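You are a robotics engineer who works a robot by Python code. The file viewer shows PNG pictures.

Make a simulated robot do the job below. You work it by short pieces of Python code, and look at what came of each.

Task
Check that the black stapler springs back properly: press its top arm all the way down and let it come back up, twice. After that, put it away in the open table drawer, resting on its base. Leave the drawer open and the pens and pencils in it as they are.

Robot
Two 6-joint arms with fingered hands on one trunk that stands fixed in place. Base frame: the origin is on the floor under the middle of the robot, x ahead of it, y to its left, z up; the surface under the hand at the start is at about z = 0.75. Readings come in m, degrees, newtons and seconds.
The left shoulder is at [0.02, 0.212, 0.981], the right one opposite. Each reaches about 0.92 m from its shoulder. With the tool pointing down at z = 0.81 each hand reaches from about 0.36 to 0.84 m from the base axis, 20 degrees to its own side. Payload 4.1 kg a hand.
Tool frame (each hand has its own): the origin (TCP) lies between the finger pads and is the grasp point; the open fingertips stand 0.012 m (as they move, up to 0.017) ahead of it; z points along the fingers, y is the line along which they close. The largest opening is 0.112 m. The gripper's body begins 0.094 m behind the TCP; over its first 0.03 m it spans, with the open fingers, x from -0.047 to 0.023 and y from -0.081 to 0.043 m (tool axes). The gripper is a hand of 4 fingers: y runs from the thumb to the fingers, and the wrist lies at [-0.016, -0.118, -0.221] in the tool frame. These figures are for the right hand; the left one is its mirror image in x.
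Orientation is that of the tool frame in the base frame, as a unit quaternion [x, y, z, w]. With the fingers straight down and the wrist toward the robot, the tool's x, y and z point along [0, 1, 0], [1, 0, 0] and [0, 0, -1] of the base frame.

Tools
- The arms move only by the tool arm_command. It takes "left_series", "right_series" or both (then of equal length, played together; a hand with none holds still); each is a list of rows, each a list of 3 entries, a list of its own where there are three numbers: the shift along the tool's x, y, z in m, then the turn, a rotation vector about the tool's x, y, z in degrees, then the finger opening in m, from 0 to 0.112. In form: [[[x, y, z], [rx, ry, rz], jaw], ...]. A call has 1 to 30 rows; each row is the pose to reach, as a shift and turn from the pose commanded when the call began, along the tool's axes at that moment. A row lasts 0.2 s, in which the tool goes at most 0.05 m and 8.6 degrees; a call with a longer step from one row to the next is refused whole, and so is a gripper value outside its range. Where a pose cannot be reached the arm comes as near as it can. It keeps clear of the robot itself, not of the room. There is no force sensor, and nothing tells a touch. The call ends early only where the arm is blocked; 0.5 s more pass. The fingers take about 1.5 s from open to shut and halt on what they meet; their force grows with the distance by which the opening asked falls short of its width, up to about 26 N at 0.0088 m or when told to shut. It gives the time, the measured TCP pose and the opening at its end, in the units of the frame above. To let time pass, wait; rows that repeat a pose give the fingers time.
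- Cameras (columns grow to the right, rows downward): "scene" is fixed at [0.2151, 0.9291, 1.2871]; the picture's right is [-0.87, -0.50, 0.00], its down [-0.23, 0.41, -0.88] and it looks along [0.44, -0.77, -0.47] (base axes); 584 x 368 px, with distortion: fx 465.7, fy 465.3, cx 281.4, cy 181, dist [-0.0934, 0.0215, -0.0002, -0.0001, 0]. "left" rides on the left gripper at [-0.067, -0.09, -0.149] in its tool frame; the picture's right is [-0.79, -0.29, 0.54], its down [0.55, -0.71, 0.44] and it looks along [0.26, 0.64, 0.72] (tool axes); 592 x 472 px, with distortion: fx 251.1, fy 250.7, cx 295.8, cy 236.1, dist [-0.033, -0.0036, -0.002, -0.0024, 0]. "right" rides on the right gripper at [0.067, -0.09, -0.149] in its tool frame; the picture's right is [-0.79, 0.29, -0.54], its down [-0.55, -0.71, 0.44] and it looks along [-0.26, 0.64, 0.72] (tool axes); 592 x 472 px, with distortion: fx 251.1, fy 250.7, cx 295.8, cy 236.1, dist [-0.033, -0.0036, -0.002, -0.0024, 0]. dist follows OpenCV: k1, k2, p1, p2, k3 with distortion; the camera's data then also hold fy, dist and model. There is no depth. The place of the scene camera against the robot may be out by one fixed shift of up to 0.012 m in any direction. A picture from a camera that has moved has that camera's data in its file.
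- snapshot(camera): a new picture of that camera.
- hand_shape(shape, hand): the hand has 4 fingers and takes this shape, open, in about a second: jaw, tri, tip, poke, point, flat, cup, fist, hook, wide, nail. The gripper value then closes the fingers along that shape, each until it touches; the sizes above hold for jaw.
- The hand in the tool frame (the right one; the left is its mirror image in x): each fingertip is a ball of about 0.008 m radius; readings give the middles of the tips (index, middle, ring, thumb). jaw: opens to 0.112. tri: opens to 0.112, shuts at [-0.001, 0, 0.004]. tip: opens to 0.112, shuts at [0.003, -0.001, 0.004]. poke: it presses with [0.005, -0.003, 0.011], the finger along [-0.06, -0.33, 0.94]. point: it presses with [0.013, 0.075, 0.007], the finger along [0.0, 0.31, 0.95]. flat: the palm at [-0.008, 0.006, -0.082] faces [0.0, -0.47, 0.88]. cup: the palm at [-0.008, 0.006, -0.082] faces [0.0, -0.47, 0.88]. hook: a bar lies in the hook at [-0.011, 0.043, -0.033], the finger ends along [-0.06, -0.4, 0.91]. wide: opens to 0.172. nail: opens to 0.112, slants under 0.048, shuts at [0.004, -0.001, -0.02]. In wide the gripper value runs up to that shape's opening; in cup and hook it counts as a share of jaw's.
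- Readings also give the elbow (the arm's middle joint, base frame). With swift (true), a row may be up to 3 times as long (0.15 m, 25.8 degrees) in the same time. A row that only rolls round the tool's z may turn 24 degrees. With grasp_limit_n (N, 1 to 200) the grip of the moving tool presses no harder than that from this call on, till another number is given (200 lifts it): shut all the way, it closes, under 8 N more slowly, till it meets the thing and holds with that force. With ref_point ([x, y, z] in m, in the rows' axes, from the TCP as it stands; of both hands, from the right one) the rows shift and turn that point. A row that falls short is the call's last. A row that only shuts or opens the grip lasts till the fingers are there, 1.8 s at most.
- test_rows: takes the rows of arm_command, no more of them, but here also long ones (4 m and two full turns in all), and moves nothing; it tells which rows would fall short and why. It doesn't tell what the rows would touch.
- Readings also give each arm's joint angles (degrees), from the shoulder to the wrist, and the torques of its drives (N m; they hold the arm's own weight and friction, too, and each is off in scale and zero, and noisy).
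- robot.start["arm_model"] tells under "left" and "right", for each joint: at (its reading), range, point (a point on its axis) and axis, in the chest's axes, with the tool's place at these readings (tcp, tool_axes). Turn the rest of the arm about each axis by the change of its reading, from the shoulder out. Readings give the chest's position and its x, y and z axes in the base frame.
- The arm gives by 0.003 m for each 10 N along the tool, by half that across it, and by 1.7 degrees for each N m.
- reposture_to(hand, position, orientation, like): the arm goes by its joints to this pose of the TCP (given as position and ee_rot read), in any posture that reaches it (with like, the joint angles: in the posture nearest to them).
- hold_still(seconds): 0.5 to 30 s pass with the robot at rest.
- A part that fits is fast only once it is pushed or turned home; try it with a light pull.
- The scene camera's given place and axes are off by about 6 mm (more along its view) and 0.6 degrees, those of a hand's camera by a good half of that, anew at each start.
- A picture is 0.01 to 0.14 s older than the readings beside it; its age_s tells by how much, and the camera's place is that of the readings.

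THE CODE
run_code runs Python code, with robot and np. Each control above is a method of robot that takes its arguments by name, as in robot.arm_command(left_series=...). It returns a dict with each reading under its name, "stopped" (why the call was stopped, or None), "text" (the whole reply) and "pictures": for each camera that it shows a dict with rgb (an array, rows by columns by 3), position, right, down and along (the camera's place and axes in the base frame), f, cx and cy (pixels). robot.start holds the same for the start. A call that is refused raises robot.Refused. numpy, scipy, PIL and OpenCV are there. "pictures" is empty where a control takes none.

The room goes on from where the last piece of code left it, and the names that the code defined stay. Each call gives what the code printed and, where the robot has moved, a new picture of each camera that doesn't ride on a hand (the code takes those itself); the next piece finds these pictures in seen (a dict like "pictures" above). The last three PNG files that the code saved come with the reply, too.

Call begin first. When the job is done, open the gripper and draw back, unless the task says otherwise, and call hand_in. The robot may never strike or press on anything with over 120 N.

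Request:
begin()

```text
The code runs in /workdir/runs/start0.
time: 0.0
left_position: [0.3715, 0.3973, 1.071]
left_ee_rot: [0.575, 0.818, -0.001, -0.001]
left_width: 0.1116
left_shape: jaw
left_fingertips: [[-0.012, 0.0628, 0.0045], [0.0107, 0.0637, 0.0036], [0.0337, 0.0641, -0.0001], [-0.0004, -0.0638, 0.0018]]
left_joint angles: [0.4, -14.4, 0.0, 124.9, -46.5, 39.5, 42.0]
left_joint torques: [-1.44, -4.37, -0.25, -7.45, -1.21, -0.83, 0.04]
left_elbow: [-0.0372, 0.3388, 1.3283]
right_position: [0.5429, -0.0002, 1.0187]
right_ee_rot: [0.574, 0.819, 0.0, 0.0]
right_width: 0.1118
right_shape: jaw
right_fingertips: [[0.0108, 0.0627, 0.0035], [-0.0119, 0.0645, 0.004], [-0.0345, 0.0645, -0.0006], [-0.0008, -0.0632, 0.002]]
right_joint angles: [-34.5, 28.6, 0.0, 101.9, -47.8, 31.5, 46.1]
right_joint torques: [-4.71, -12.22, 0.13, -7.01, -0.89, -0.77, 0.12]
right_elbow: [0.1934, -0.2074, 1.3112]
chest position: [-0.0006, -0.0006, 0.981]
chest axes: [[1.0, 0.0, 0.0], [0.0, 1.0, 0.0], [0.0, 0.0, 1.0]]
at 0 s; pictures: scene
```

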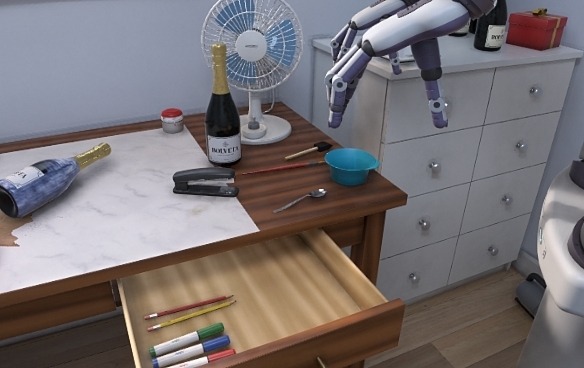

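```python
from PIL import Image
import cv2, json
print(robot.start.keys())
print(robot.start['arm_model'])
def save(p,name,scale=2,crop=None):
    im=Image.fromarray(p['rgb'])
    if crop: im=im.crop(crop)
    im=im.resize((int(im.width*scale),int(im.height*scale)),Image.LANCZOS); im.save(name)
P={}
for c in ['scene','left','right']:
    r=robot.snapshot(camera=c)
    P[c]=r['pictures'][c]
    save(P[c],c+'.png')
    print({k:v for k,v in P[c].items() if k!='rgb'})
```

```text
dict_keys(['stopped', 'text', 'time', 'left_position', 'left_ee_rot', 'left_width', 'left_shape', 'left_fingertips', 'left_joint angles', 'left_joint torques', 'left_elbow', 'right_position', 'right_ee_rot', 'right_width', 'right_shape', 'right_fingertips', 'right_joint angles', 'right_joint torques', 'right_elbow', 'chest position', 'chest axes', 'pictures', 'arm_model'])
{'left': {'at': [0.36, -14.4, 0.0, 124.89, -46.54, 39.51, 41.96], 'range': [[-129.0, 129.0], [-84.0, 118.0], [0.0, 0.0], [2.0, 147.0], [-164.0, 164.0], [-115.0, 115.0], [-172.0, 172.0]], 'point': [[0.02, 0.1566, -0.1514], [0.02, 0.2119, 0.0], [-0.0078, 0.2488, 0.1017], [-0.0374, 0.3383, 0.3473], [0.0595, 0.3398, 0.3495], [0.254, 0.373, 0.3115], [0.2937, 0.3873, 0.2556]], 'axis': [[0.0, 0.3429, 0.9394], [-0.0063, 0.9394, -0.3429], [0.0, 0.0, 0.0], [-0.0063, 0.9394, -0.3429], [-0.9367, 0.1144, 0.3309], [0.2497, 0.8808, 0.4023], [-0.5665, -0.204, 0.7984]], 'slides': [False, False, False, False, False, False, False], 'tcp': [0.3709, 0.3976, 0.0902], 'tool_axes': [[-0.3394, 0.9406, -0.0004], [0.9407, 0.3394, 0.0004], [0.0005, -0.0003, -1.0]]}, 'right': {'at': [-34.48, 28.64, 0.0, 101.85, -47.84, 31.53, 46.06], 'range': [[-129.0, 129.0], [-84.0, 118.0], [0.0, 0.0], [2.0, 147.0], [-164.0, 164.0], [-115.0, 115.0], [-172.0, 172.0]], 'point':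 [[0.02, -0.1566, -0.1514], [0.02, -0.2119, 0.0], [0.0641, -0.2171, 0.1025], [0.1934, -0.2061, 0.3313], [0.2691, -0.1467, 0.3203], [0.4374, -0.0555, 0.2591], [0.477, -0.0412, 0.2032]], 'axis': [[0.0, 0.3429, -0.9394], [-0.5662, 0.7743, 0.2826], [0.0, 0.0, 0.0], [-0.5662, 0.7743, 0.2826], [0.6268, 0.6271, -0.4624], [-0.7768, 0.4569, -0.4333], [0.5659, 0.2047, -0.7987]], 'slides': [False, False, False, False, False, False, False], 'tcp': [0.5429, 0.0002, 0.0378], 'tool_axes': [[-0.3401, 0.9404, 0.0], [0.9404, 0.3401, -0.0001], [-0.0001, -0.0001, -1.0]]}}
{'position': array([0.2151, 0.9291, 1.2871]), 'right': array([-0.8675, -0.4974,  0.    ]), 'down': array([-0.2336,  0.4074, -0.8828]), 'along': array([ 0.4391, -0.7659, -0.4697]), 'f': 465.7, 'cx': 281.4, 'cy': 181.0, 'fy': 465.3, 'dist': array([-0.0934,  0.0215, -0.0002, -0.0001,  0.    ]), 'model': 'radial', 'age_s': 0.104}
{'position': array([0.3085, 0.3048, 1.2211]), 'right': array([-1.000e-04, -8.433e-01, -5.374e-01]), 'down': array([-0.8555,  0.2784, -0.4367]), 'along': array([ 0.5178,  0.4597, -0.7214]), 'f': 251.1, 'cx': 295.8, 'cy': 236.1, 'fy': 250.7, 'dist': array([-0.033 , -0.0036, -0.002 , -0.0024,  0.    ]), 'model': 'radial', 'age_s': 0.118}
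{'position': array([0.436 , 0.0332, 1.1675]), 'right': array([ 0.5383, -0.6472,  0.5398]), 'down': array([-0.4785, -0.7619, -0.4365]), 'along': array([ 0.6938, -0.0234, -0.7198]), 'f': 251.1, 'cx': 295.8, 'cy': 236.1, 'fy': 250.7, 'dist': array([-0.033 , -0.0036, -0.002 , -0.0024,  0.    ]), 'model': 'radial', 'age_s': 0.117}
at 0 s; pictures: scene.png, left.png, right.png
```

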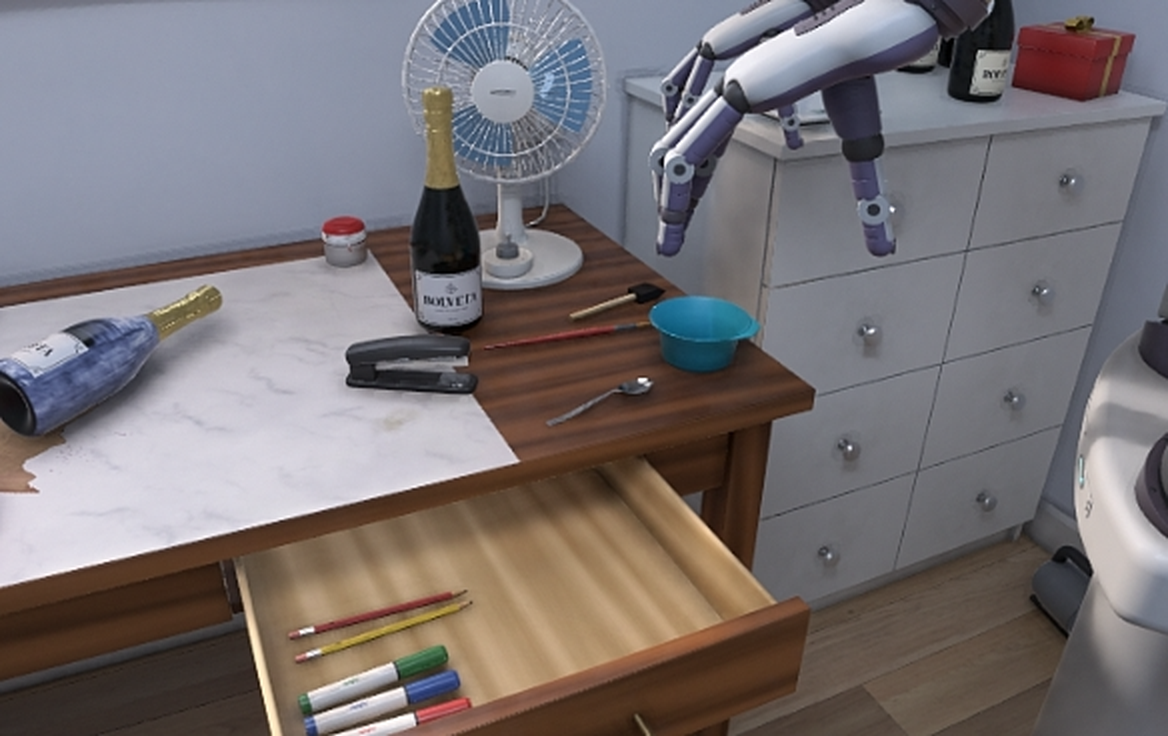

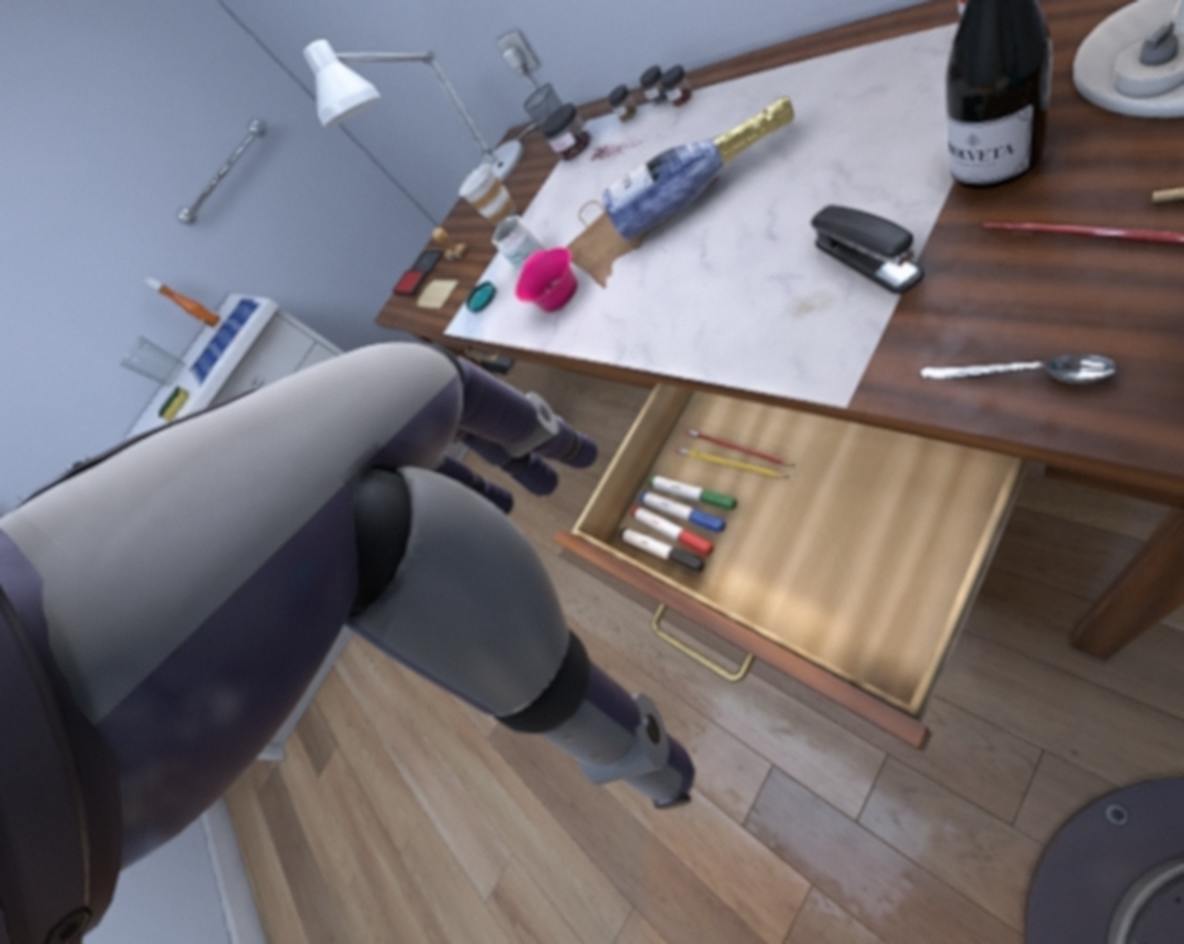

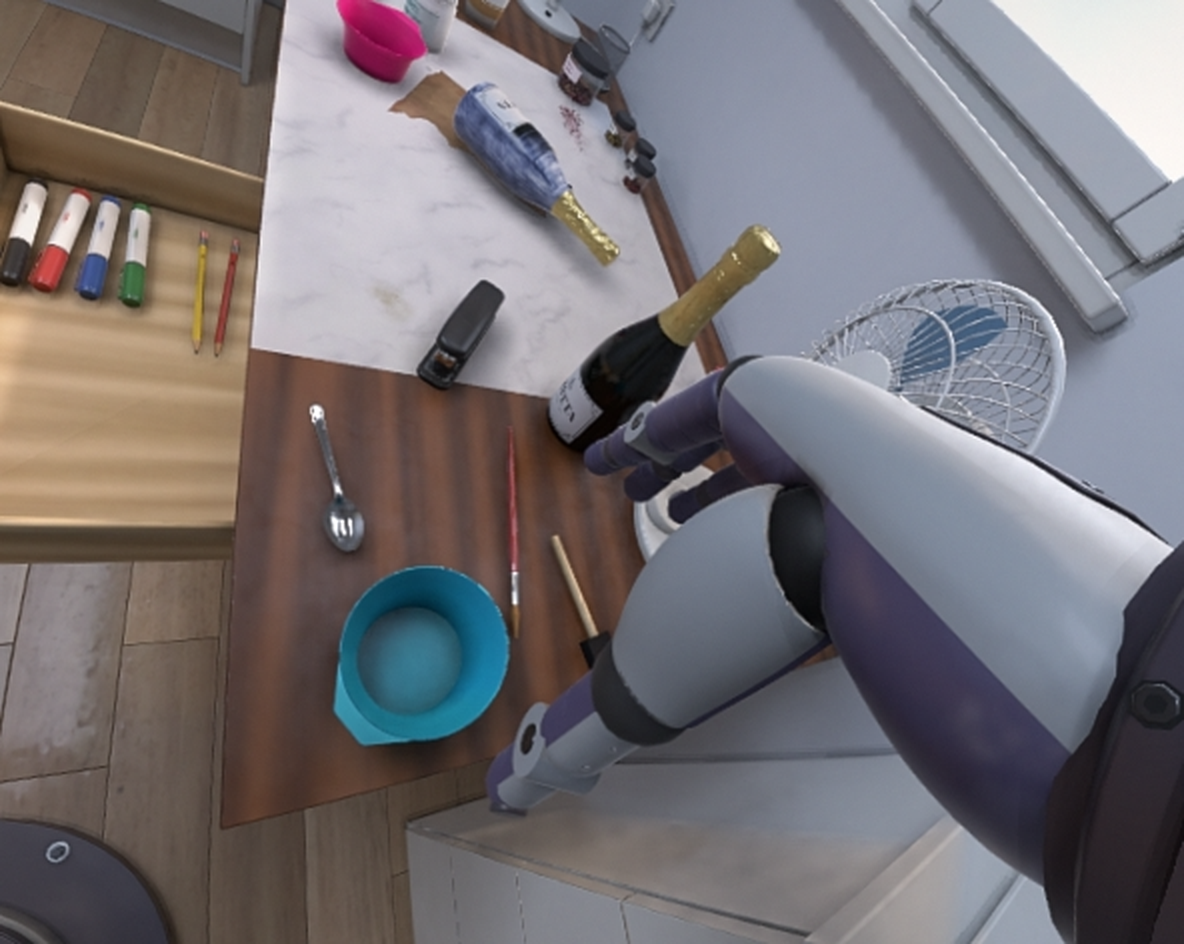

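```python
from scipy.spatial.transform import Rotation as Rot
def Kof(p): return np.array([[p['f'],0,p['cx']],[0,p.get('fy',p['f']),p['cy']],[0,0,1.]])
def Rc(p):
    return np.array([p['right'],p['down'],p['along']]).T
def ray(p,uv):
    x=cv2.undistortPoints(np.array([[uv]],float),Kof(p),np.array(p['dist'],float)).ravel()
    d=Rc(p)@np.array([x[0],x[1],1]); return np.array(p['position']),d/np.linalg.norm(d)
def onz(p,uv,z):
    o,d=ray(p,uv); return o+d*(z-o[2])/d[2]
def proj(p,X):
    X=np.atleast_2d(np.array(X,float)); Xc=(X-np.array(p['position']))@Rc(p)
    return cv2.projectPoints(Xc,np.zeros(3),np.zeros(3),Kof(p),np.array(p['dist'],float))[0].reshape(-1,2)
def tri(*obs):
    A=np.zeros((3,3));b=np.zeros(3)
    for p,uv in obs:
        o,d=ray(p,uv); M=np.eye(3)-np.outer(d,d); A+=M;b+=M@o
    X=np.linalg.solve(A,b)
    return X.round(4),[np.round(proj(p,X)[0]-np.array(uv),1) for p,uv in obs]
def zoom(p,box,name,scale=6,grid=10,gamma=1.0):
    x0,y0,x1,y1=box
    a=p['rgb'][y0:y1,x0:x1].astype(float)/255
    a=(a**gamma*255).astype(np.uint8)
    im=cv2.resize(a,None,fx=scale,fy=scale,interpolation=cv2.INTER_CUBIC)
    im=np.ascontiguousarray(im)
    if grid:
        for x in range((x0//grid+1)*grid,x1,grid):
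            X=int((x-x0+.5)*scale); cv2.line(im,(X,0),(X,8),(255,255,0),1); cv2.putText(im,str(x),(X-12,20),0,0.35,(255,255,0),1)
        for y in range((y0//grid+1)*grid,y1,grid):
            Y=int((y-y0+.5)*scale); cv2.line(im,(0,Y),(8,Y),(255,255,0),1); cv2.putText(im,str(y),(10,Y+4),0,0.35,(255,255,0),1)
    Image.fromarray(im).save(name)
zoom(P['scene'],(160,150,260,210),'a.png',10,gamma=0.7)
zoom(P['left'],(390,90,480,160),'b.png',10,gamma=0.7)
zoom(P['right'],(190,125,270,205),'c.png',10,gamma=0.7)
S,L,Rr=P['scene'],P['left'],P['right']
print('paper corner',tri((S,(260,231)),(L,(424,203)),(Rr,(125.5,174))))
print('spoon end',tri((S,(274.5,211.5)),(L,(461,187)),(Rr,(158,203))))
print('brush tip',tri((S,(242,174)),(L,(490,112.5)),(Rr,(255.5,213))))
print('red pencil tip',tri((S,(233,295.5)),(L,(397,233)),(Rr,(108.5,181))))
print('yellow pencil tip',tri((S,(236,301)),(L,(395,238)),(Rr,(97.5,179))))
print('table corner',tri((S,(407,194)),(Rr,(110,413))))
```

```text
paper corner (array([0.6224, 0.292 , 0.7641]), [array([2.8, 4.5]), array([ 2.4, -4. ]), array([-0.4, -4. ])])
spoon end (array([0.6309, 0.222 , 0.7674]), [array([2.5, 4.9]), array([ 3.5, -5.4]), array([-1.1, -4.2])])
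brush tip (array([0.7824, 0.1189, 0.7683]), [array([2.1, 5.1]), array([ 4.1, -5.6]), array([-0.1, -4. ])])
red pencil tip (array([0.6407, 0.3662, 0.6451]), [array([3.6, 5.1]), array([ 3. , -3.3]), array([-0.3, -4.9])])
yellow pencil tip (array([0.6265, 0.3755, 0.6462]), [array([3.8, 4.5]), array([ 2.2, -2.5]), array([ 0.6, -4.5])])
table corner (array([0.4174, 0.0098, 0.7762]), [array([0.6, 0.1]), array([ 0.8, -1.1])])
at 0 s; pictures: a.png, b.png, c.png
```

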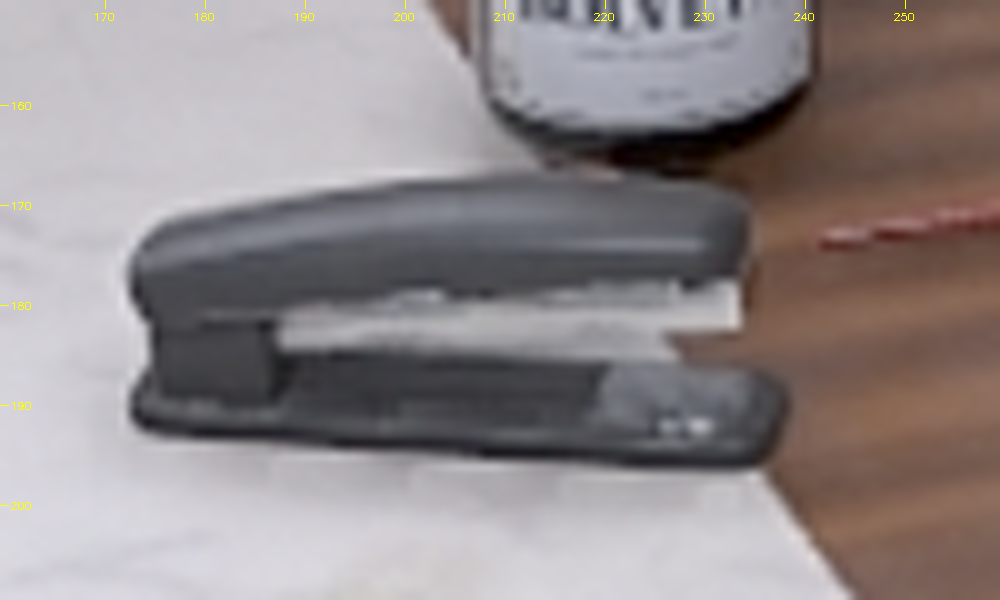

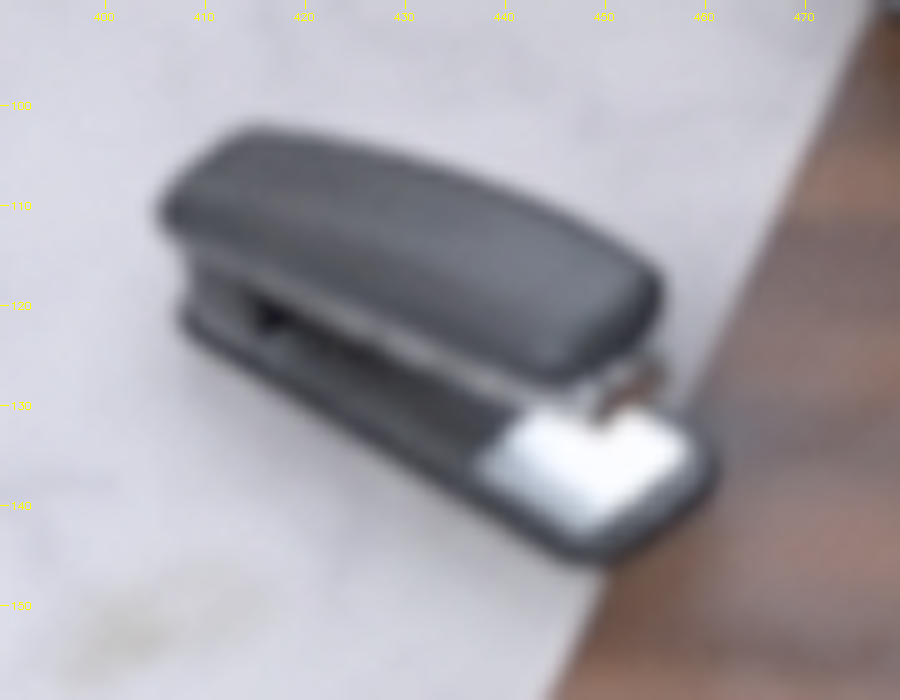

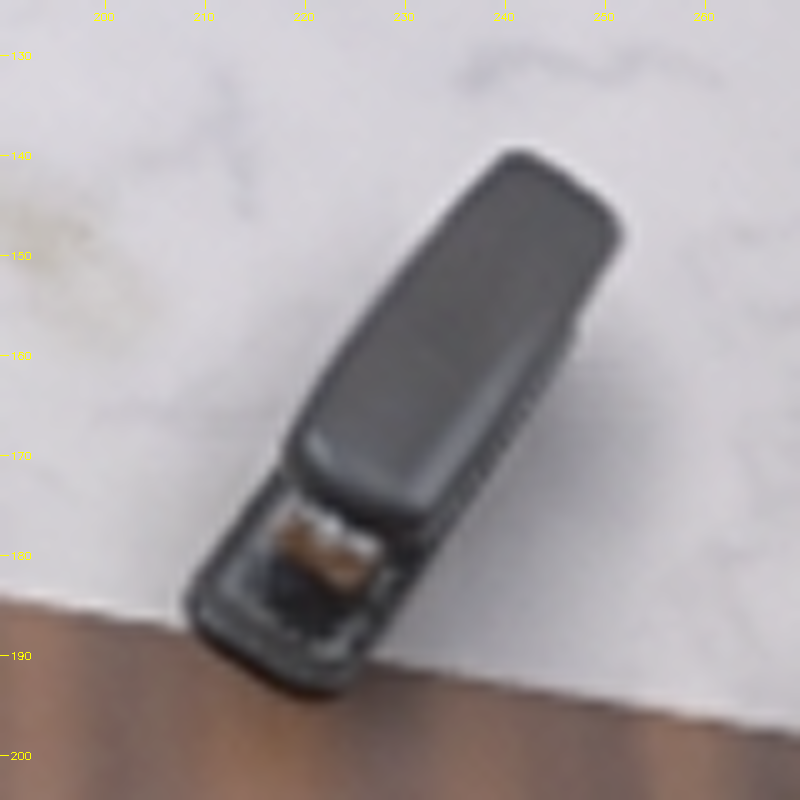

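```python
pts={'paper':((260,231),(424,203),(125.5,174)),'spoon':((274.5,211.5),(461,187),(158,203)),'brush':((242,174),(490,112.5),(255.5,213)),'redp':((233,295.5),(397,233),(108.5,181)),'yel':((236,301),(395,238),(97.5,179))}
for k,(a,b,c) in pts.items():
    print(k,'LR',tri((L,b),(Rr,c)),'\n   SL',tri((S,a),(L,b)),'\n   SR',tri((S,a),(Rr,c)))
    print('   z.75',onz(S,a,.75).round(3),onz(L,b,.75).round(3),onz(Rr,c,.75).round(3))
print('stapler base front',onz(S,(236,195),.75),onz(L,(449,146),.75),onz(Rr,(208,187),.75),onz(Rr,(222,194),.75))
print('stapler base rear',onz(S,(173,192),.75),onz(L,(407,122),.75))
```

```text
paper LR (array([0.6283, 0.2978, 0.7436]), [array([0.2, 0.2]), array([ 0.2, -0.2])]) 
   SL (array([0.6173, 0.299 , 0.7745]), [array([3. , 2.6]), array([-1.6, -3.6])]) 
   SR (array([0.6252, 0.2869, 0.7659]), [array([3., 2.]), array([ 3.2, -2.9])])
   z.75 [0.647 0.264 0.75 ] [0.625 0.298 0.75 ] [0.625 0.293 0.75 ]
spoon LR (array([0.6403, 0.2264, 0.7408]), [array([-0., -0.]), array([-0. ,  0.1])]) 
   SL (array([0.6228, 0.233 , 0.781 ]), [array([3.2, 2.7]), array([-2. , -4.3])]) 
   SR (array([0.6339, 0.2158, 0.7703]), [array([2.8, 1.9]), array([ 3.1, -3. ])])
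   z.75 [0.66  0.184 0.75 ] [0.634 0.228 0.75 ] [0.636 0.222 0.75 ]
brush LR (array([0.8028, 0.118 , 0.7372]), [array([0.2, 0.3]), array([ 0.2, -0.2])]) 
   SL (array([0.7701, 0.1338, 0.7835]), [array([2.7, 3.1]), array([-1.7, -4.6])]) 
   SR (array([0.7844, 0.1132, 0.7716]), [array([2.7, 2.7]), array([ 3. , -3.1])])
   z.75 [0.822 0.07  0.75 ] [0.791 0.123 0.75 ] [0.791 0.115 0.75 ]
redp LR (array([0.6502, 0.3779, 0.6113]), [array([0.6, 0.8]), array([ 0.8, -0.9])]) 
   SL (array([0.6346, 0.3742, 0.6607]), [array([3.4, 2.6]), array([-1.4, -3.1])]) 
   SR (array([0.6443, 0.3596, 0.6452]), [array([3.9, 2.5]), array([ 3.5, -3. ])])
   z.75 [0.583 0.451 0.75 ] [0.575 0.362 0.75 ] [0.595 0.291 0.75 ]
yel LR (array([0.6316, 0.3841, 0.6213]), [array([0.7, 1. ]), array([ 0.9, -1.1])]) 
   SL (array([0.6233, 0.3816, 0.6582]), [array([3.1, 2.3]), array([-1.2, -2.8])]) 
   SR (array([0.6294, 0.3705, 0.6463]), [array([4. , 2.4]), array([ 3.6, -3.1])])
   z.75 [0.571 0.459 0.75 ] [0.565 0.368 0.75 ] [0.583 0.3   0.75 ]
stapler base front [0.77430581 0.16602622 0.75      ] [0.74470168 0.21654038 0.75      ] [0.73979214 0.21207374 0.75      ] [0.75529919 0.1861318  0.75      ]
stapler base rear [0.91180161 0.22872621 0.75      ] [0.87235247 0.274809   0.75      ]
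at 0 s; pictures: none, as the robot has not moved
```

```python
from scipy.optimize import least_squares
from scipy.spatial.transform import Slerp
AM=robot.start['arm_model']; CH=np.array([0,0,0.981])
def fk(h,q,full=False):
    m=AM[h]; R=np.eye(3); t=np.zeros(3); pts=[];axs=[]
    for i in range(7):
        a=np.array(m['axis'][i]); p=np.array(m['point'][i])
        pts.append(R@p+t+CH); axs.append(R@a)
        if np.linalg.norm(a)<.5: continue
        Ri=Rot.from_rotvec(a/np.linalg.norm(a)*np.radians(q[i]-m['at'][i])).as_matrix()
        t=t+R@(p-Ri@p); R=R@Ri
    pos=R@np.array(m['tcp'])+t+CH; Rt=R@np.array(m['tool_axes']).T
    return (pos,Rt,np.array(pts),np.array(axs)) if full else (pos,Rt)
def ik(h,pos,R,q0=None):
    m=AM[h]; idx=[0,1,3,4,5,6]; rg=np.array(m['range'])[idx]
    q0=np.array(m['at'] if q0 is None else q0,float)
    def f(x):
        q=np.zeros(7);q[idx]=x;p,Rt=fk(h,q)
        return np.r_[(p-pos)*1000,Rot.from_matrix(Rt@R.T).as_rotvec()*200]
    s=least_squares(f,np.clip(q0[idx],rg[:,0]+.1,rg[:,1]-.1),bounds=(rg[:,0],rg[:,1]))
    q=np.zeros(7);q[idx]=s.x
    return q.round(1),round(float(np.linalg.norm(s.fun)),1)
def Rdown(head):
    h=np.radians(head); y=np.array([np.cos(h),np.sin(h),0]); z=np.array([0,0,-1.]); return np.array([np.cross(y,z),y,z]).T
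def rot(axis,deg): 
    a=np.array(axis,float); return Rot.from_rotvec(a/np.linalg.norm(a)*np.radians(deg)).as_matrix()
last=robot.start
CMD={}; W={}
def pose(h,r=None):
    r=r or last; return np.array(r[h+'_position']),Rot.from_quat(r[h+'_ee_rot']).as_matrix()
for h in ['left','right']: CMD[h]=pose(h); W[h]=0.112
def mkrows(h,wps,step=0.04,ang=7,w=None):
    p0,R0=CMD[h]; rows=[]; pp,Rp=p0,R0; w=W[h] if w is None else w
    for p,R in wps:
        p=np.array(p,float); R=Rp if R is None else R
        rv=Rot.from_matrix(Rp.T@R).as_rotvec()
        n=max(1,int(np.ceil(np.linalg.norm(p-pp)/step-1e-6)),int(np.ceil(np.degrees(np.linalg.norm(rv))/ang-1e-6)))
        for i in range(1,n+1):
            pi=pp+(p-pp)*i/n; Ri=Rp@Rot.from_rotvec(rv*i/n).as_matrix()
            rows.append([(R0.T@(pi-p0)).tolist(),Rot.from_matrix(R0.T@Ri).as_rotvec(degrees=True).tolist(),float(w)])
        pp,Rp=p,R
    return rows,(pp,Rp)
def show(h,r=None):
    r=r or last; p,R=pose(h,r)
    print(h,'t',r['time'],'pos',p.round(4),'err mm',((p-CMD[h][0])*1000).round(1),'rot err',Rot.from_matrix(R@CMD[h][1].T).as_rotvec(degrees=True).round(1),'w',r[h+'_width'],'stopped',r['stopped'],'\n   q',r[h+'_joint angles'],'tau',r[h+'_joint torques'])
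def move(h,wps,step=0.04,ang=7,w=None,quiet=False,**kw):
    global last
    rows,end=mkrows(h,wps,step,ang,w)
    assert len(rows)<=30,len(rows)
    r=robot.arm_command(**{h+'_series':rows},**kw); last=r
    if w is not None: W[h]=w
    CMD[h]=end
    if not quiet or r['stopped']: show(h)
    if r['stopped']: print(r['text']); CMD[h]=pose(h)
    return r
def test(h,wps,**kw):
    rows,end=mkrows(h,wps,**kw)
    r=robot.test_rows(**{h+'_series':rows}); print(r['text'])
def snap(c):
    return robot.snapshot(camera=c)['pictures'][c]
print('bottle top',tri((Rr,(380,122)),(S,(219,46))), 'base',onz(L,(497,78),.745),onz(Rr,(291,207),.745))
for hd in [-65]:
  for lean in [0,10,20,30,40]:
    R=Rdown(hd)@rot([0,1,0],lean)
    print(lean,R[:,2].round(2),ik('left',np.array([.81,.23,.785]),R))
for hd in [25,0,-20]:
  for lean in [0,10,20]:
    R=Rdown(hd)@rot([1,0,0],-lean)
    print(hd,lean,R[:,2].round(2),ik('left',np.array([.77,.21,.80]),R))
```

```text
bottle top (array([0.8641, 0.0741, 1.052 ]), [array([ 8.1, -7.2]), array([1.8, 6.5])]) base [0.88857036 0.0726353  0.745     ] [0.89556197 0.08130252 0.745     ]
0 [ 0.  0. -1.] (array([  13.9,   79.9,    0. ,   18.1, -158.1,  -57.7,   90.6]), 64.9)
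10 [ 0.16  0.07 -0.98] (array([  13.1,   80.1,    0. ,   17.8, -159.5,  -54.5,   86.3]), 42.2)
20 [ 0.31  0.14 -0.94] (array([  12.5,   80.6,    0. ,   17.6, -160.5,  -50.9,   81.8]), 19.4)
30 [ 0.45  0.21 -0.87] (array([  11.8,   74.9,    0. ,   33.1, -156.8,  -37.6,   71.7]), 0.0)
40 [ 0.58  0.27 -0.77] (array([   7.8,   64.9,    0. ,   67.1, -102.3,  -11.5,   11.9]), 0.0)
25 0 [ 0.  0. -1.] (array([ -6.6,  66.3,   0. ,  60. , -66.6,  38.6,  74.6]), 0.0)
25 10 [ 0.16  0.07 -0.98] (array([  -4.1,   62. ,    0. ,   76.5, -101.2,   35.5,  108.1]), 0.0)
25 20 [ 0.31  0.14 -0.94] (array([  -2.1,   61.4,    0. ,   84. , -125.3,   42.1,  130.1]), 0.0)
0 0 [ 0.  0. -1.] (array([ -4. ,  64.2,   0. ,  59.1, -45.6,  26.2,  33.4]), 0.0)
0 10 [ 0.17  0.   -0.98] (array([   3.8,   58.5,    0. ,   78.4, -119.8,   12.3,  102.9]), 0.0)
0 20 [ 0.34  0.   -0.94] (array([   7.6,   57.9,    0. ,   80.3, -164. ,   17.8,  143.7]), 2.4)
-20 0 [ 0.  0. -1.] (array([ -2.2,  69.3,   0. ,  38.6,  -9.5,  38.2, -18.3]), 0.0)
-20 10 [ 0.16 -0.06 -0.98] (array([  10.1,   60.9,    0. ,   66.1, -144.9,  -12.2,  110.1]), 0.0)
-20 20 [ 0.32 -0.12 -0.94] (array([  2.8,  58.1,   0. ,  78.5, -39.1, -11.1,   9.1]), 0.0)
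at 0 s; pictures: none, as the robot has not moved
```

```python
V={}
move('left',[((0.52,0.33,1.0),Rdown(10))])
V['l1']=snap('left')
move('left',[((0.68,0.31,0.90),Rdown(10))])
V['l2']=snap('left'); V['s2']=snap('scene')
save(V['l1'],'a.png');save(V['l2'],'b.png')
```

```text
left t 1.5 pos [0.5189 0.3299 0.9984] err mm [-1.1 -0.1 -1.6] rot err [-0.1 -0.2  0.1] w 0.112 stopped None 
   q [-0.9, 10.0, 0.0, 116.7, -59.8, 26.0, 53.2] tau [-3.52, -12.34, -0.31, -7.03, -0.96, -0.73, 0.04]
left t 3.0 pos [0.6809 0.3101 0.9009] err mm [0.9 0.1 0.9] rot err [-0.3 -0.   0.1] w 0.112 stopped None 
   q [1.1, 39.3, 0.0, 88.5, -61.2, 24.1, 53.5] tau [-6.29, -21.19, -0.19, -6.86, -0.97, -0.78, 0.05]
at 3 s; pictures: scene, a.png, b.png
```

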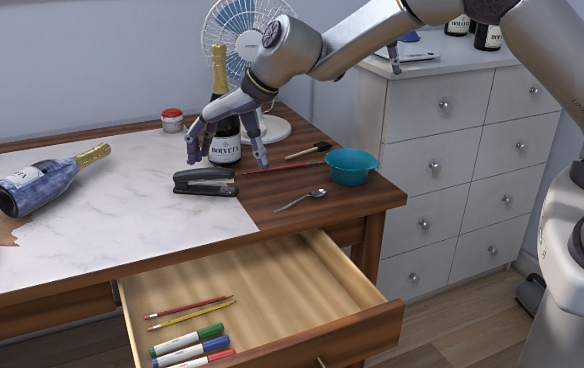

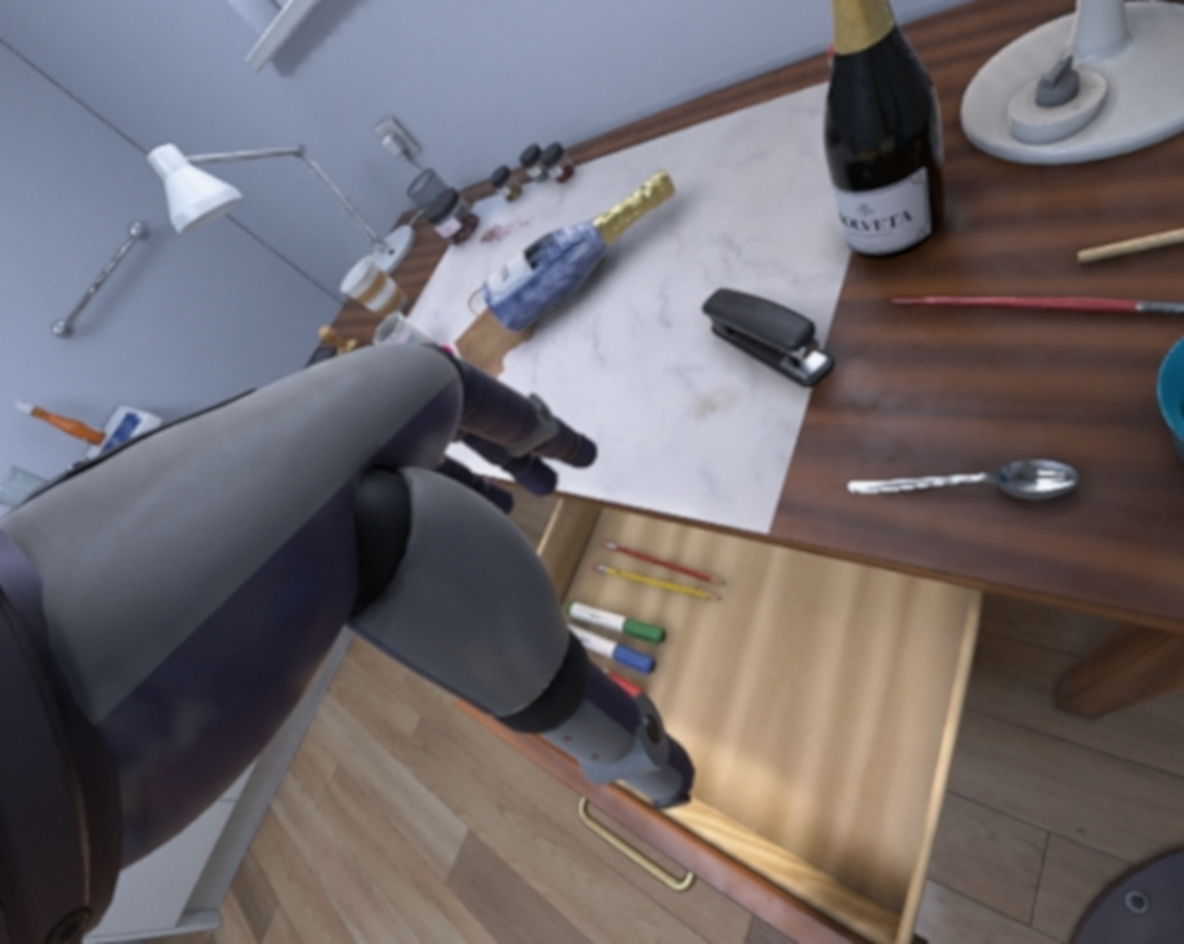

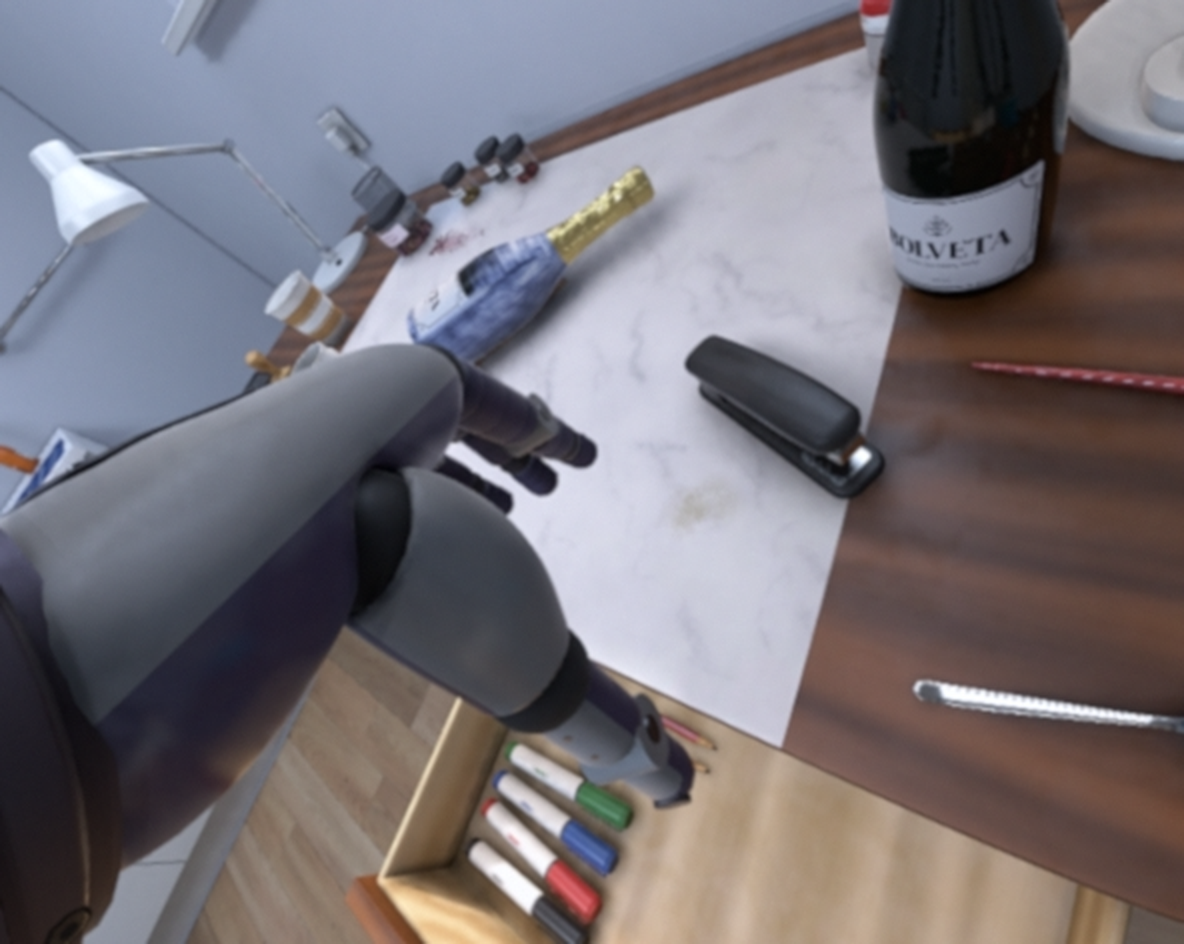

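```python
R3=Rdown(-25)@rot([1,0,0],-10)
print(R3[:,2],ik('left',np.array([.74,.40,.92]),R3,last['left_joint angles']))
R3=Rdown(-25)
print(R3[:,2],ik('left',np.array([.72,.38,.91]),R3,last['left_joint angles']))
move('left',[((0.72,0.38,0.91),R3)])
V['l3']=snap('left'); V['s3']=snap('scene')
save(V['l3'],'a.png');save(V['s3'],'b.png')
```

```text
[ 0.1573787  -0.07338689 -0.98480775] (array([  24.6,   58.9,    0. ,   31.5, -156.2,  -54.2,  114.8]), 0.0)
[ 0.  0. -1.] (array([  22.4,   55.8,    0. ,   37.6, -164. ,  -54.7,  120.3]), 11.4)
left t 4.8 pos [0.7189 0.3808 0.9107] err mm [-1.1  0.8  0.7] rot err [ 0.1 -0.2 -0.1] w 0.112 stopped None 
   q [9.8, 63.7, 0.0, 14.4, 3.6, 68.8, -41.3] tau [-8.07, -25.99, -0.21, -6.6, -0.37, -0.86, 0.08]
at 5 s; pictures: scene, a.png, b.png
```

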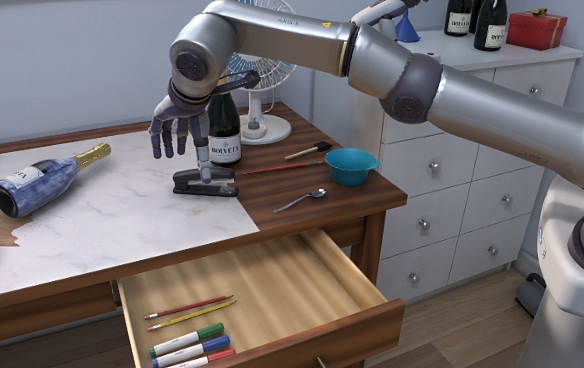

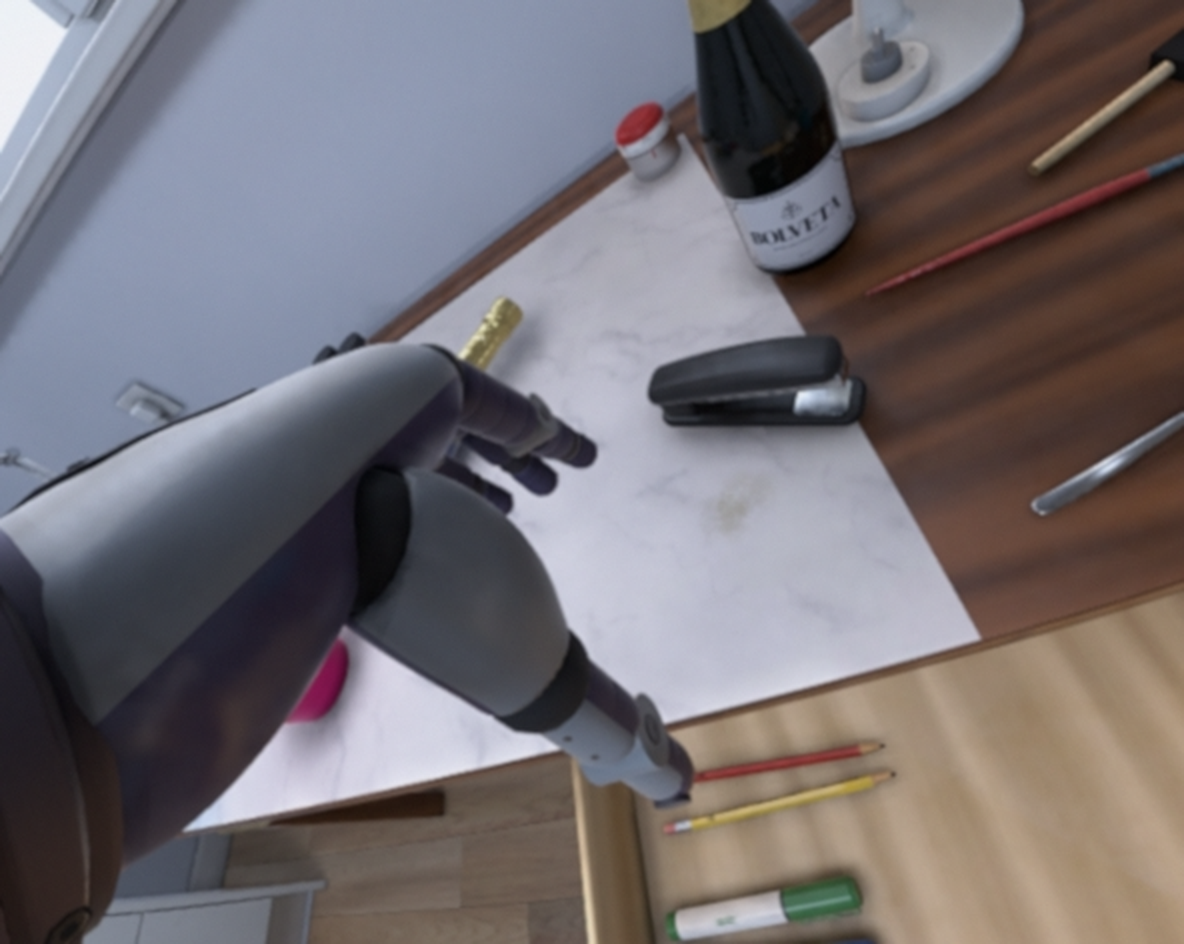

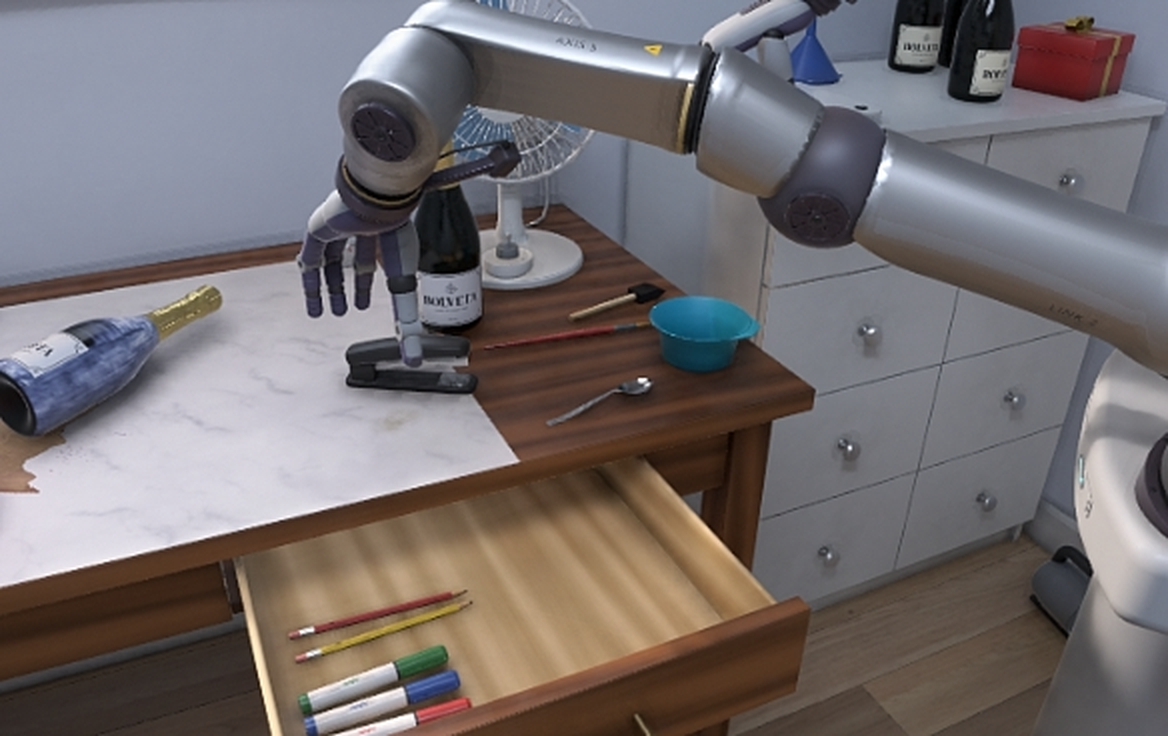

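```python
V.update(S=S,L=L,R=Rr)
last3=last
obs={
'paper':dict(S=(520,461),L=(848,405),R=(251,347),l1=(769,532),l2=(783,746),l3=(981,639)),
'spoon':dict(S=(547,424),L=(921,374),R=(316,405),l1=(848,488),l2=(914,689),l3=(1036,510)),
'brush':dict(S=(484,348),L=(981,225),R=(511,426),l1=(891,301),l2=(972,365),l3=(867,294)),
'redp':dict(S=(467,591),L=(795,467),R=(217,362),l1=(726,583),l2=(717,748),l3=(885,745)),
'yelp':dict(S=(472,602),L=(790,477),R=(195,358),l1=(722,598),l2=(710,771),l3=(895,774)),
'foam':dict(S=(571,317),L=(1153,197),R=(556,537),l1=(1080,257),l3=(1034,170)),
'yelE':dict(S=(295,659),L=(679,451),R=(204,231),l1=(596,568),l3=(665,830)),
'redE':dict(S=(289,636),L=(688,432),R=(237,239),l1=(606,545)),
'far':dict(S=(370,250),l3=(682,134)),
'cork':dict(S=(215,297),L=(787,108),R=(614,256),l1=(668,183),l2=(644,182),l3=(511,306)),
'tcorner':dict(S=(815,388),R=(221,827)),
}
CAL={'left':np.zeros(6),'right':np.zeros(6),'scene':np.zeros(6)}
def which(k): return {'S':'scene','s':'scene','L':'left','l':'left','R':'right','r':'right'}[k[0]]
def corr(p,c):
    R=Rc(p); q=dict(p); q['position']=np.array(p['position'])+R@c[:3]
    R2=Rot.from_matrix(R).as_matrix()@Rot.from_rotvec(c[3:]).as_matrix()
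    q['right'],q['down'],q['along']=R2.T; return q
h2=lambda uv:np.array(uv)/2-.25
names=list(obs)
X0=np.array([tri(*[(V[k],h2(uv)) for k,uv in obs[n].items()])[0] for n in names])
def tips(h,r):
    p,R=pose(h,r); return p+np.array(r[h+'_fingertips'])@R.T
T3=tips('left',last3); T0L=tips('left',robot.start);T0R=tips('right',robot.start)
known=[('l3',T3[0],(582,453)),('l3',T3[1],(541,480)),('l3',T3[2],(501,500)),
       ('R',T0R[0],(600,459)),('R',T0R[1],(641,486)),('R',T0R[2],(682,507)),
       ('S',T3[3],(412,356)),('S',T3[0],(363,301)),('S',T3[1],(338,308)),('S',T3[2],(315,309)),('S',T0L[3],(880,242)),('S',T0R[3],(794,141))]
for k,X,uv in known: print(k,(proj(V[k],X)[0]-h2(uv)).round(1))
def res(x,det=False):
    C={'left':x[:6],'right':x[6:12],'scene':x[12:18]}; Xs=x[18:].reshape(-1,3); out=[]
    Vc={k:corr(V[k],C[which(k)]) for k in ['S','L','R','l1','l2','l3']}
    for n,X in zip(names,Xs):
        for k,uv in obs[n].items():
            e=proj(Vc[k],X)[0]-h2(uv); out+=list(e/(0.7 if n!='cork' else 2))
            if det: print(n,k,e.round(1),end='; ')
        if det: print('\n  ->',X.round(4))
    for k,X,uv in known:
        e=proj(Vc[k],X)[0]-h2(uv); out+=list(e/1.5)
        if det: print('tip',k,e.round(1))
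    for c,sp,sr in [('left',.003,.35),('right',.003,.35),('scene',.01,.6)]:
        out+=list(C[c][:3]/sp)+list(C[c][3:]/np.radians(sr))
    return np.array(out)
s=least_squares(res,np.r_[np.zeros(18),X0.ravel()],loss='soft_l1',x_scale=0.01)
res(s.x,True)
CAL={'left':s.x[:6],'right':s.x[6:12],'scene':s.x[12:18]}
for k,c in CAL.items(): print(k,(c[:3]*1000).round(1),np.degrees(c[3:]).round(2))
```

```text
l3 [-0.5 -3.6]
l3 [-0.2 -4.3]
l3 [-1.6 -2.7]
R [ 3.1 -4.1]
R [ 2.3 -4.7]
R [ 3.5 -3.9]
S [-0.9 13.7]
S [-1.3 13.6]
S [-0.3 12.5]
S [-0.8 13.3]
S [-3.1 15. ]
S [-1.6 10.6]
paper S [ 0.1 -0.4]; paper L [-0.1  0.5]; paper R [-0.   0.3]; paper l1 [-0.2  0.6]; paper l2 [0.  0.9]; paper l3 [-0.8 -1.7]; 
  -> [0.6258 0.301  0.7535]
spoon S [0.2 0.1]; spoon L [ 0.3 -0.7]; spoon R [-0.7 -0.2]; spoon l1 [-0.2  0.1]; spoon l2 [0.9 0.3]; spoon l3 [-1.9  0. ]; 
  -> [0.6368 0.2306 0.7534]
brush S [-0.3 -0.1]; brush L [ 1.2 -0.5]; brush R [-0.8 -0.5]; brush l1 [-0.2  0.4]; brush l2 [0.8 0. ]; brush l3 [-0.8  0.2]; 
  -> [0.7907 0.1241 0.7543]
redp S [-0.3  0.2]; redp L [ 0.6 -0.8]; redp R [-0.  -2.4]; redp l1 [0.2 0.7]; redp l2 [0.9 1.3]; redp l3 [-0.7 -0.2]; 
  -> [0.643  0.378  0.6352]
yelp S [0.  0.2]; yelp L [0. 0.]; yelp R [ 0.9 -2. ]; yelp l1 [-0.4  0.9]; yelp l2 [0.6 1.4]; yelp l3 [-0.2 -0.5]; 
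  -> [0.6289 0.3883 0.6355]
foam S [0.1 0.6]; foam L [ 0.8 -0.3]; foam R [-0.5 -0. ]; foam l1 [-0.3  0.8]; foam l3 [-0.4 -0.9]; 
  -> [0.7386 0.002  0.756 ]
yelE S [0.1 0. ]; yelE L [-1.1 -0.9]; yelE R [0.  1.1]; yelE l1 [-1.  -0.1]; yelE l3 [0.3 0. ]; 
  -> [0.7224 0.535  0.6385]
redE S [0.1 0. ]; redE L [-0.3 -0.5]; redE R [-0.2  1.6]; redE l1 [-1.  -0.1]; 
  -> [0.7486 0.5157 0.6374]
far S [-0.3 -0.4]; far l3 [0.3 0.2]; 
  -> [ 1.1173 -0.0497  0.7571]
cork S [-0.8 -1.1]; cork L [ 1.1 -0.3]; cork R [-1.1 -0.4]; cork l1 [0.1 0.3]; cork l2 [0.6 0. ]; cork l3 [-0.1  0.4]; 
  -> [1.1116 0.248  0.7999]
tcorner S [0.1 0. ]; tcorner R [ 0. -0.]; 
  -> [0.4168 0.0111 0.7518]
tip l3 [ 1.5 -2.2]
tip l3 [ 2.2 -3.1]
tip l3 [ 1.2 -1.8]
tip R [1.5 0.7]
tip R [ 0.8 -0.1]
tip R [2.1 0.6]
tip S [0.2 0.1]
tip S [-0.1  0.9]
tip S [ 0.9 -0.3]
tip S [0.4 0.3]
tip S [-1.5 -0.5]
tip S [ 0.3 -0.2]
left [ 0.6 -1.3 -4.5] [-0.06 -0.56 -0.04]
right [ 3.5 -2.5 -0.6] [ 0.44 -0.56  0.1 ]
scene [ 0.1 15.   0.4] [-0.51 -0.14 -0.32]
at 5 s; pictures: none, as the robot has not moved
```

```python
VC={k:corr(p,CAL[which(k)]) for k,p in V.items()}
def snapc(c): return corr(snap(c),CAL[c])
zoom(VC['l2'],(335,158,455,258),'a.png',9,gamma=0.6)
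zoom(VC['l3'],(315,155,445,225),'b.png',9,gamma=0.6)
ZT=0.752
# top-down rectifications on table plane
def ortho(p,z,xr,yr,res=0.0005):
    xs=np.arange(xr[1],xr[0],-res); ys=np.arange(yr[1],yr[0],-res)
    G=np.stack(np.meshgrid(xs,ys,indexing='ij'),-1); G=np.concatenate([G,np.full(G.shape[:2]+(1,),z)],-1)
    uv=proj(p,G.reshape(-1,3)).reshape(G.shape[0],G.shape[1],2).astype(np.float32)
    im=cv2.remap(p['rgb'],uv[...,0],uv[...,1],cv2.INTER_CUBIC)
    im=((im/255.)**0.7*255).astype(np.uint8)
    st=0.02 if res<0.0008 else 0.05
    for x in np.arange(np.ceil(xr[0]/st)*st,xr[1],st):
        Y=int((xr[1]-x)/res); cv2.line(im,(0,Y),(10,Y),(255,255,0),1); cv2.putText(im,'%.2f'%x,(12,Y+4),0,0.35,(255,0,0),1)
        for y in np.arange(np.ceil(yr[0]/st)*st,yr[1],st):
            cv2.circle(im,(int((yr[1]-y)/res),Y),1,(0,255,0),-1)
    for y in np.arange(np.ceil(yr[0]/st)*st,yr[1],st):
        X=int((yr[1]-y)/res); cv2.line(im,(X,0),(X,10),(255,255,0),1); cv2.putText(im,'%.2f'%y,(X-12,22),0,0.35,(255,0,0),1)
    return im
ims=[ortho(VC[k],ZT+0.004,(0.71,0.93),(0.15,0.33)) for k in ['l2','l3','R','S']]
Image.fromarray(np.hstack(ims)).save('c.png')
```

```text
at 5 s; pictures: a.png, b.png, c.png
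```

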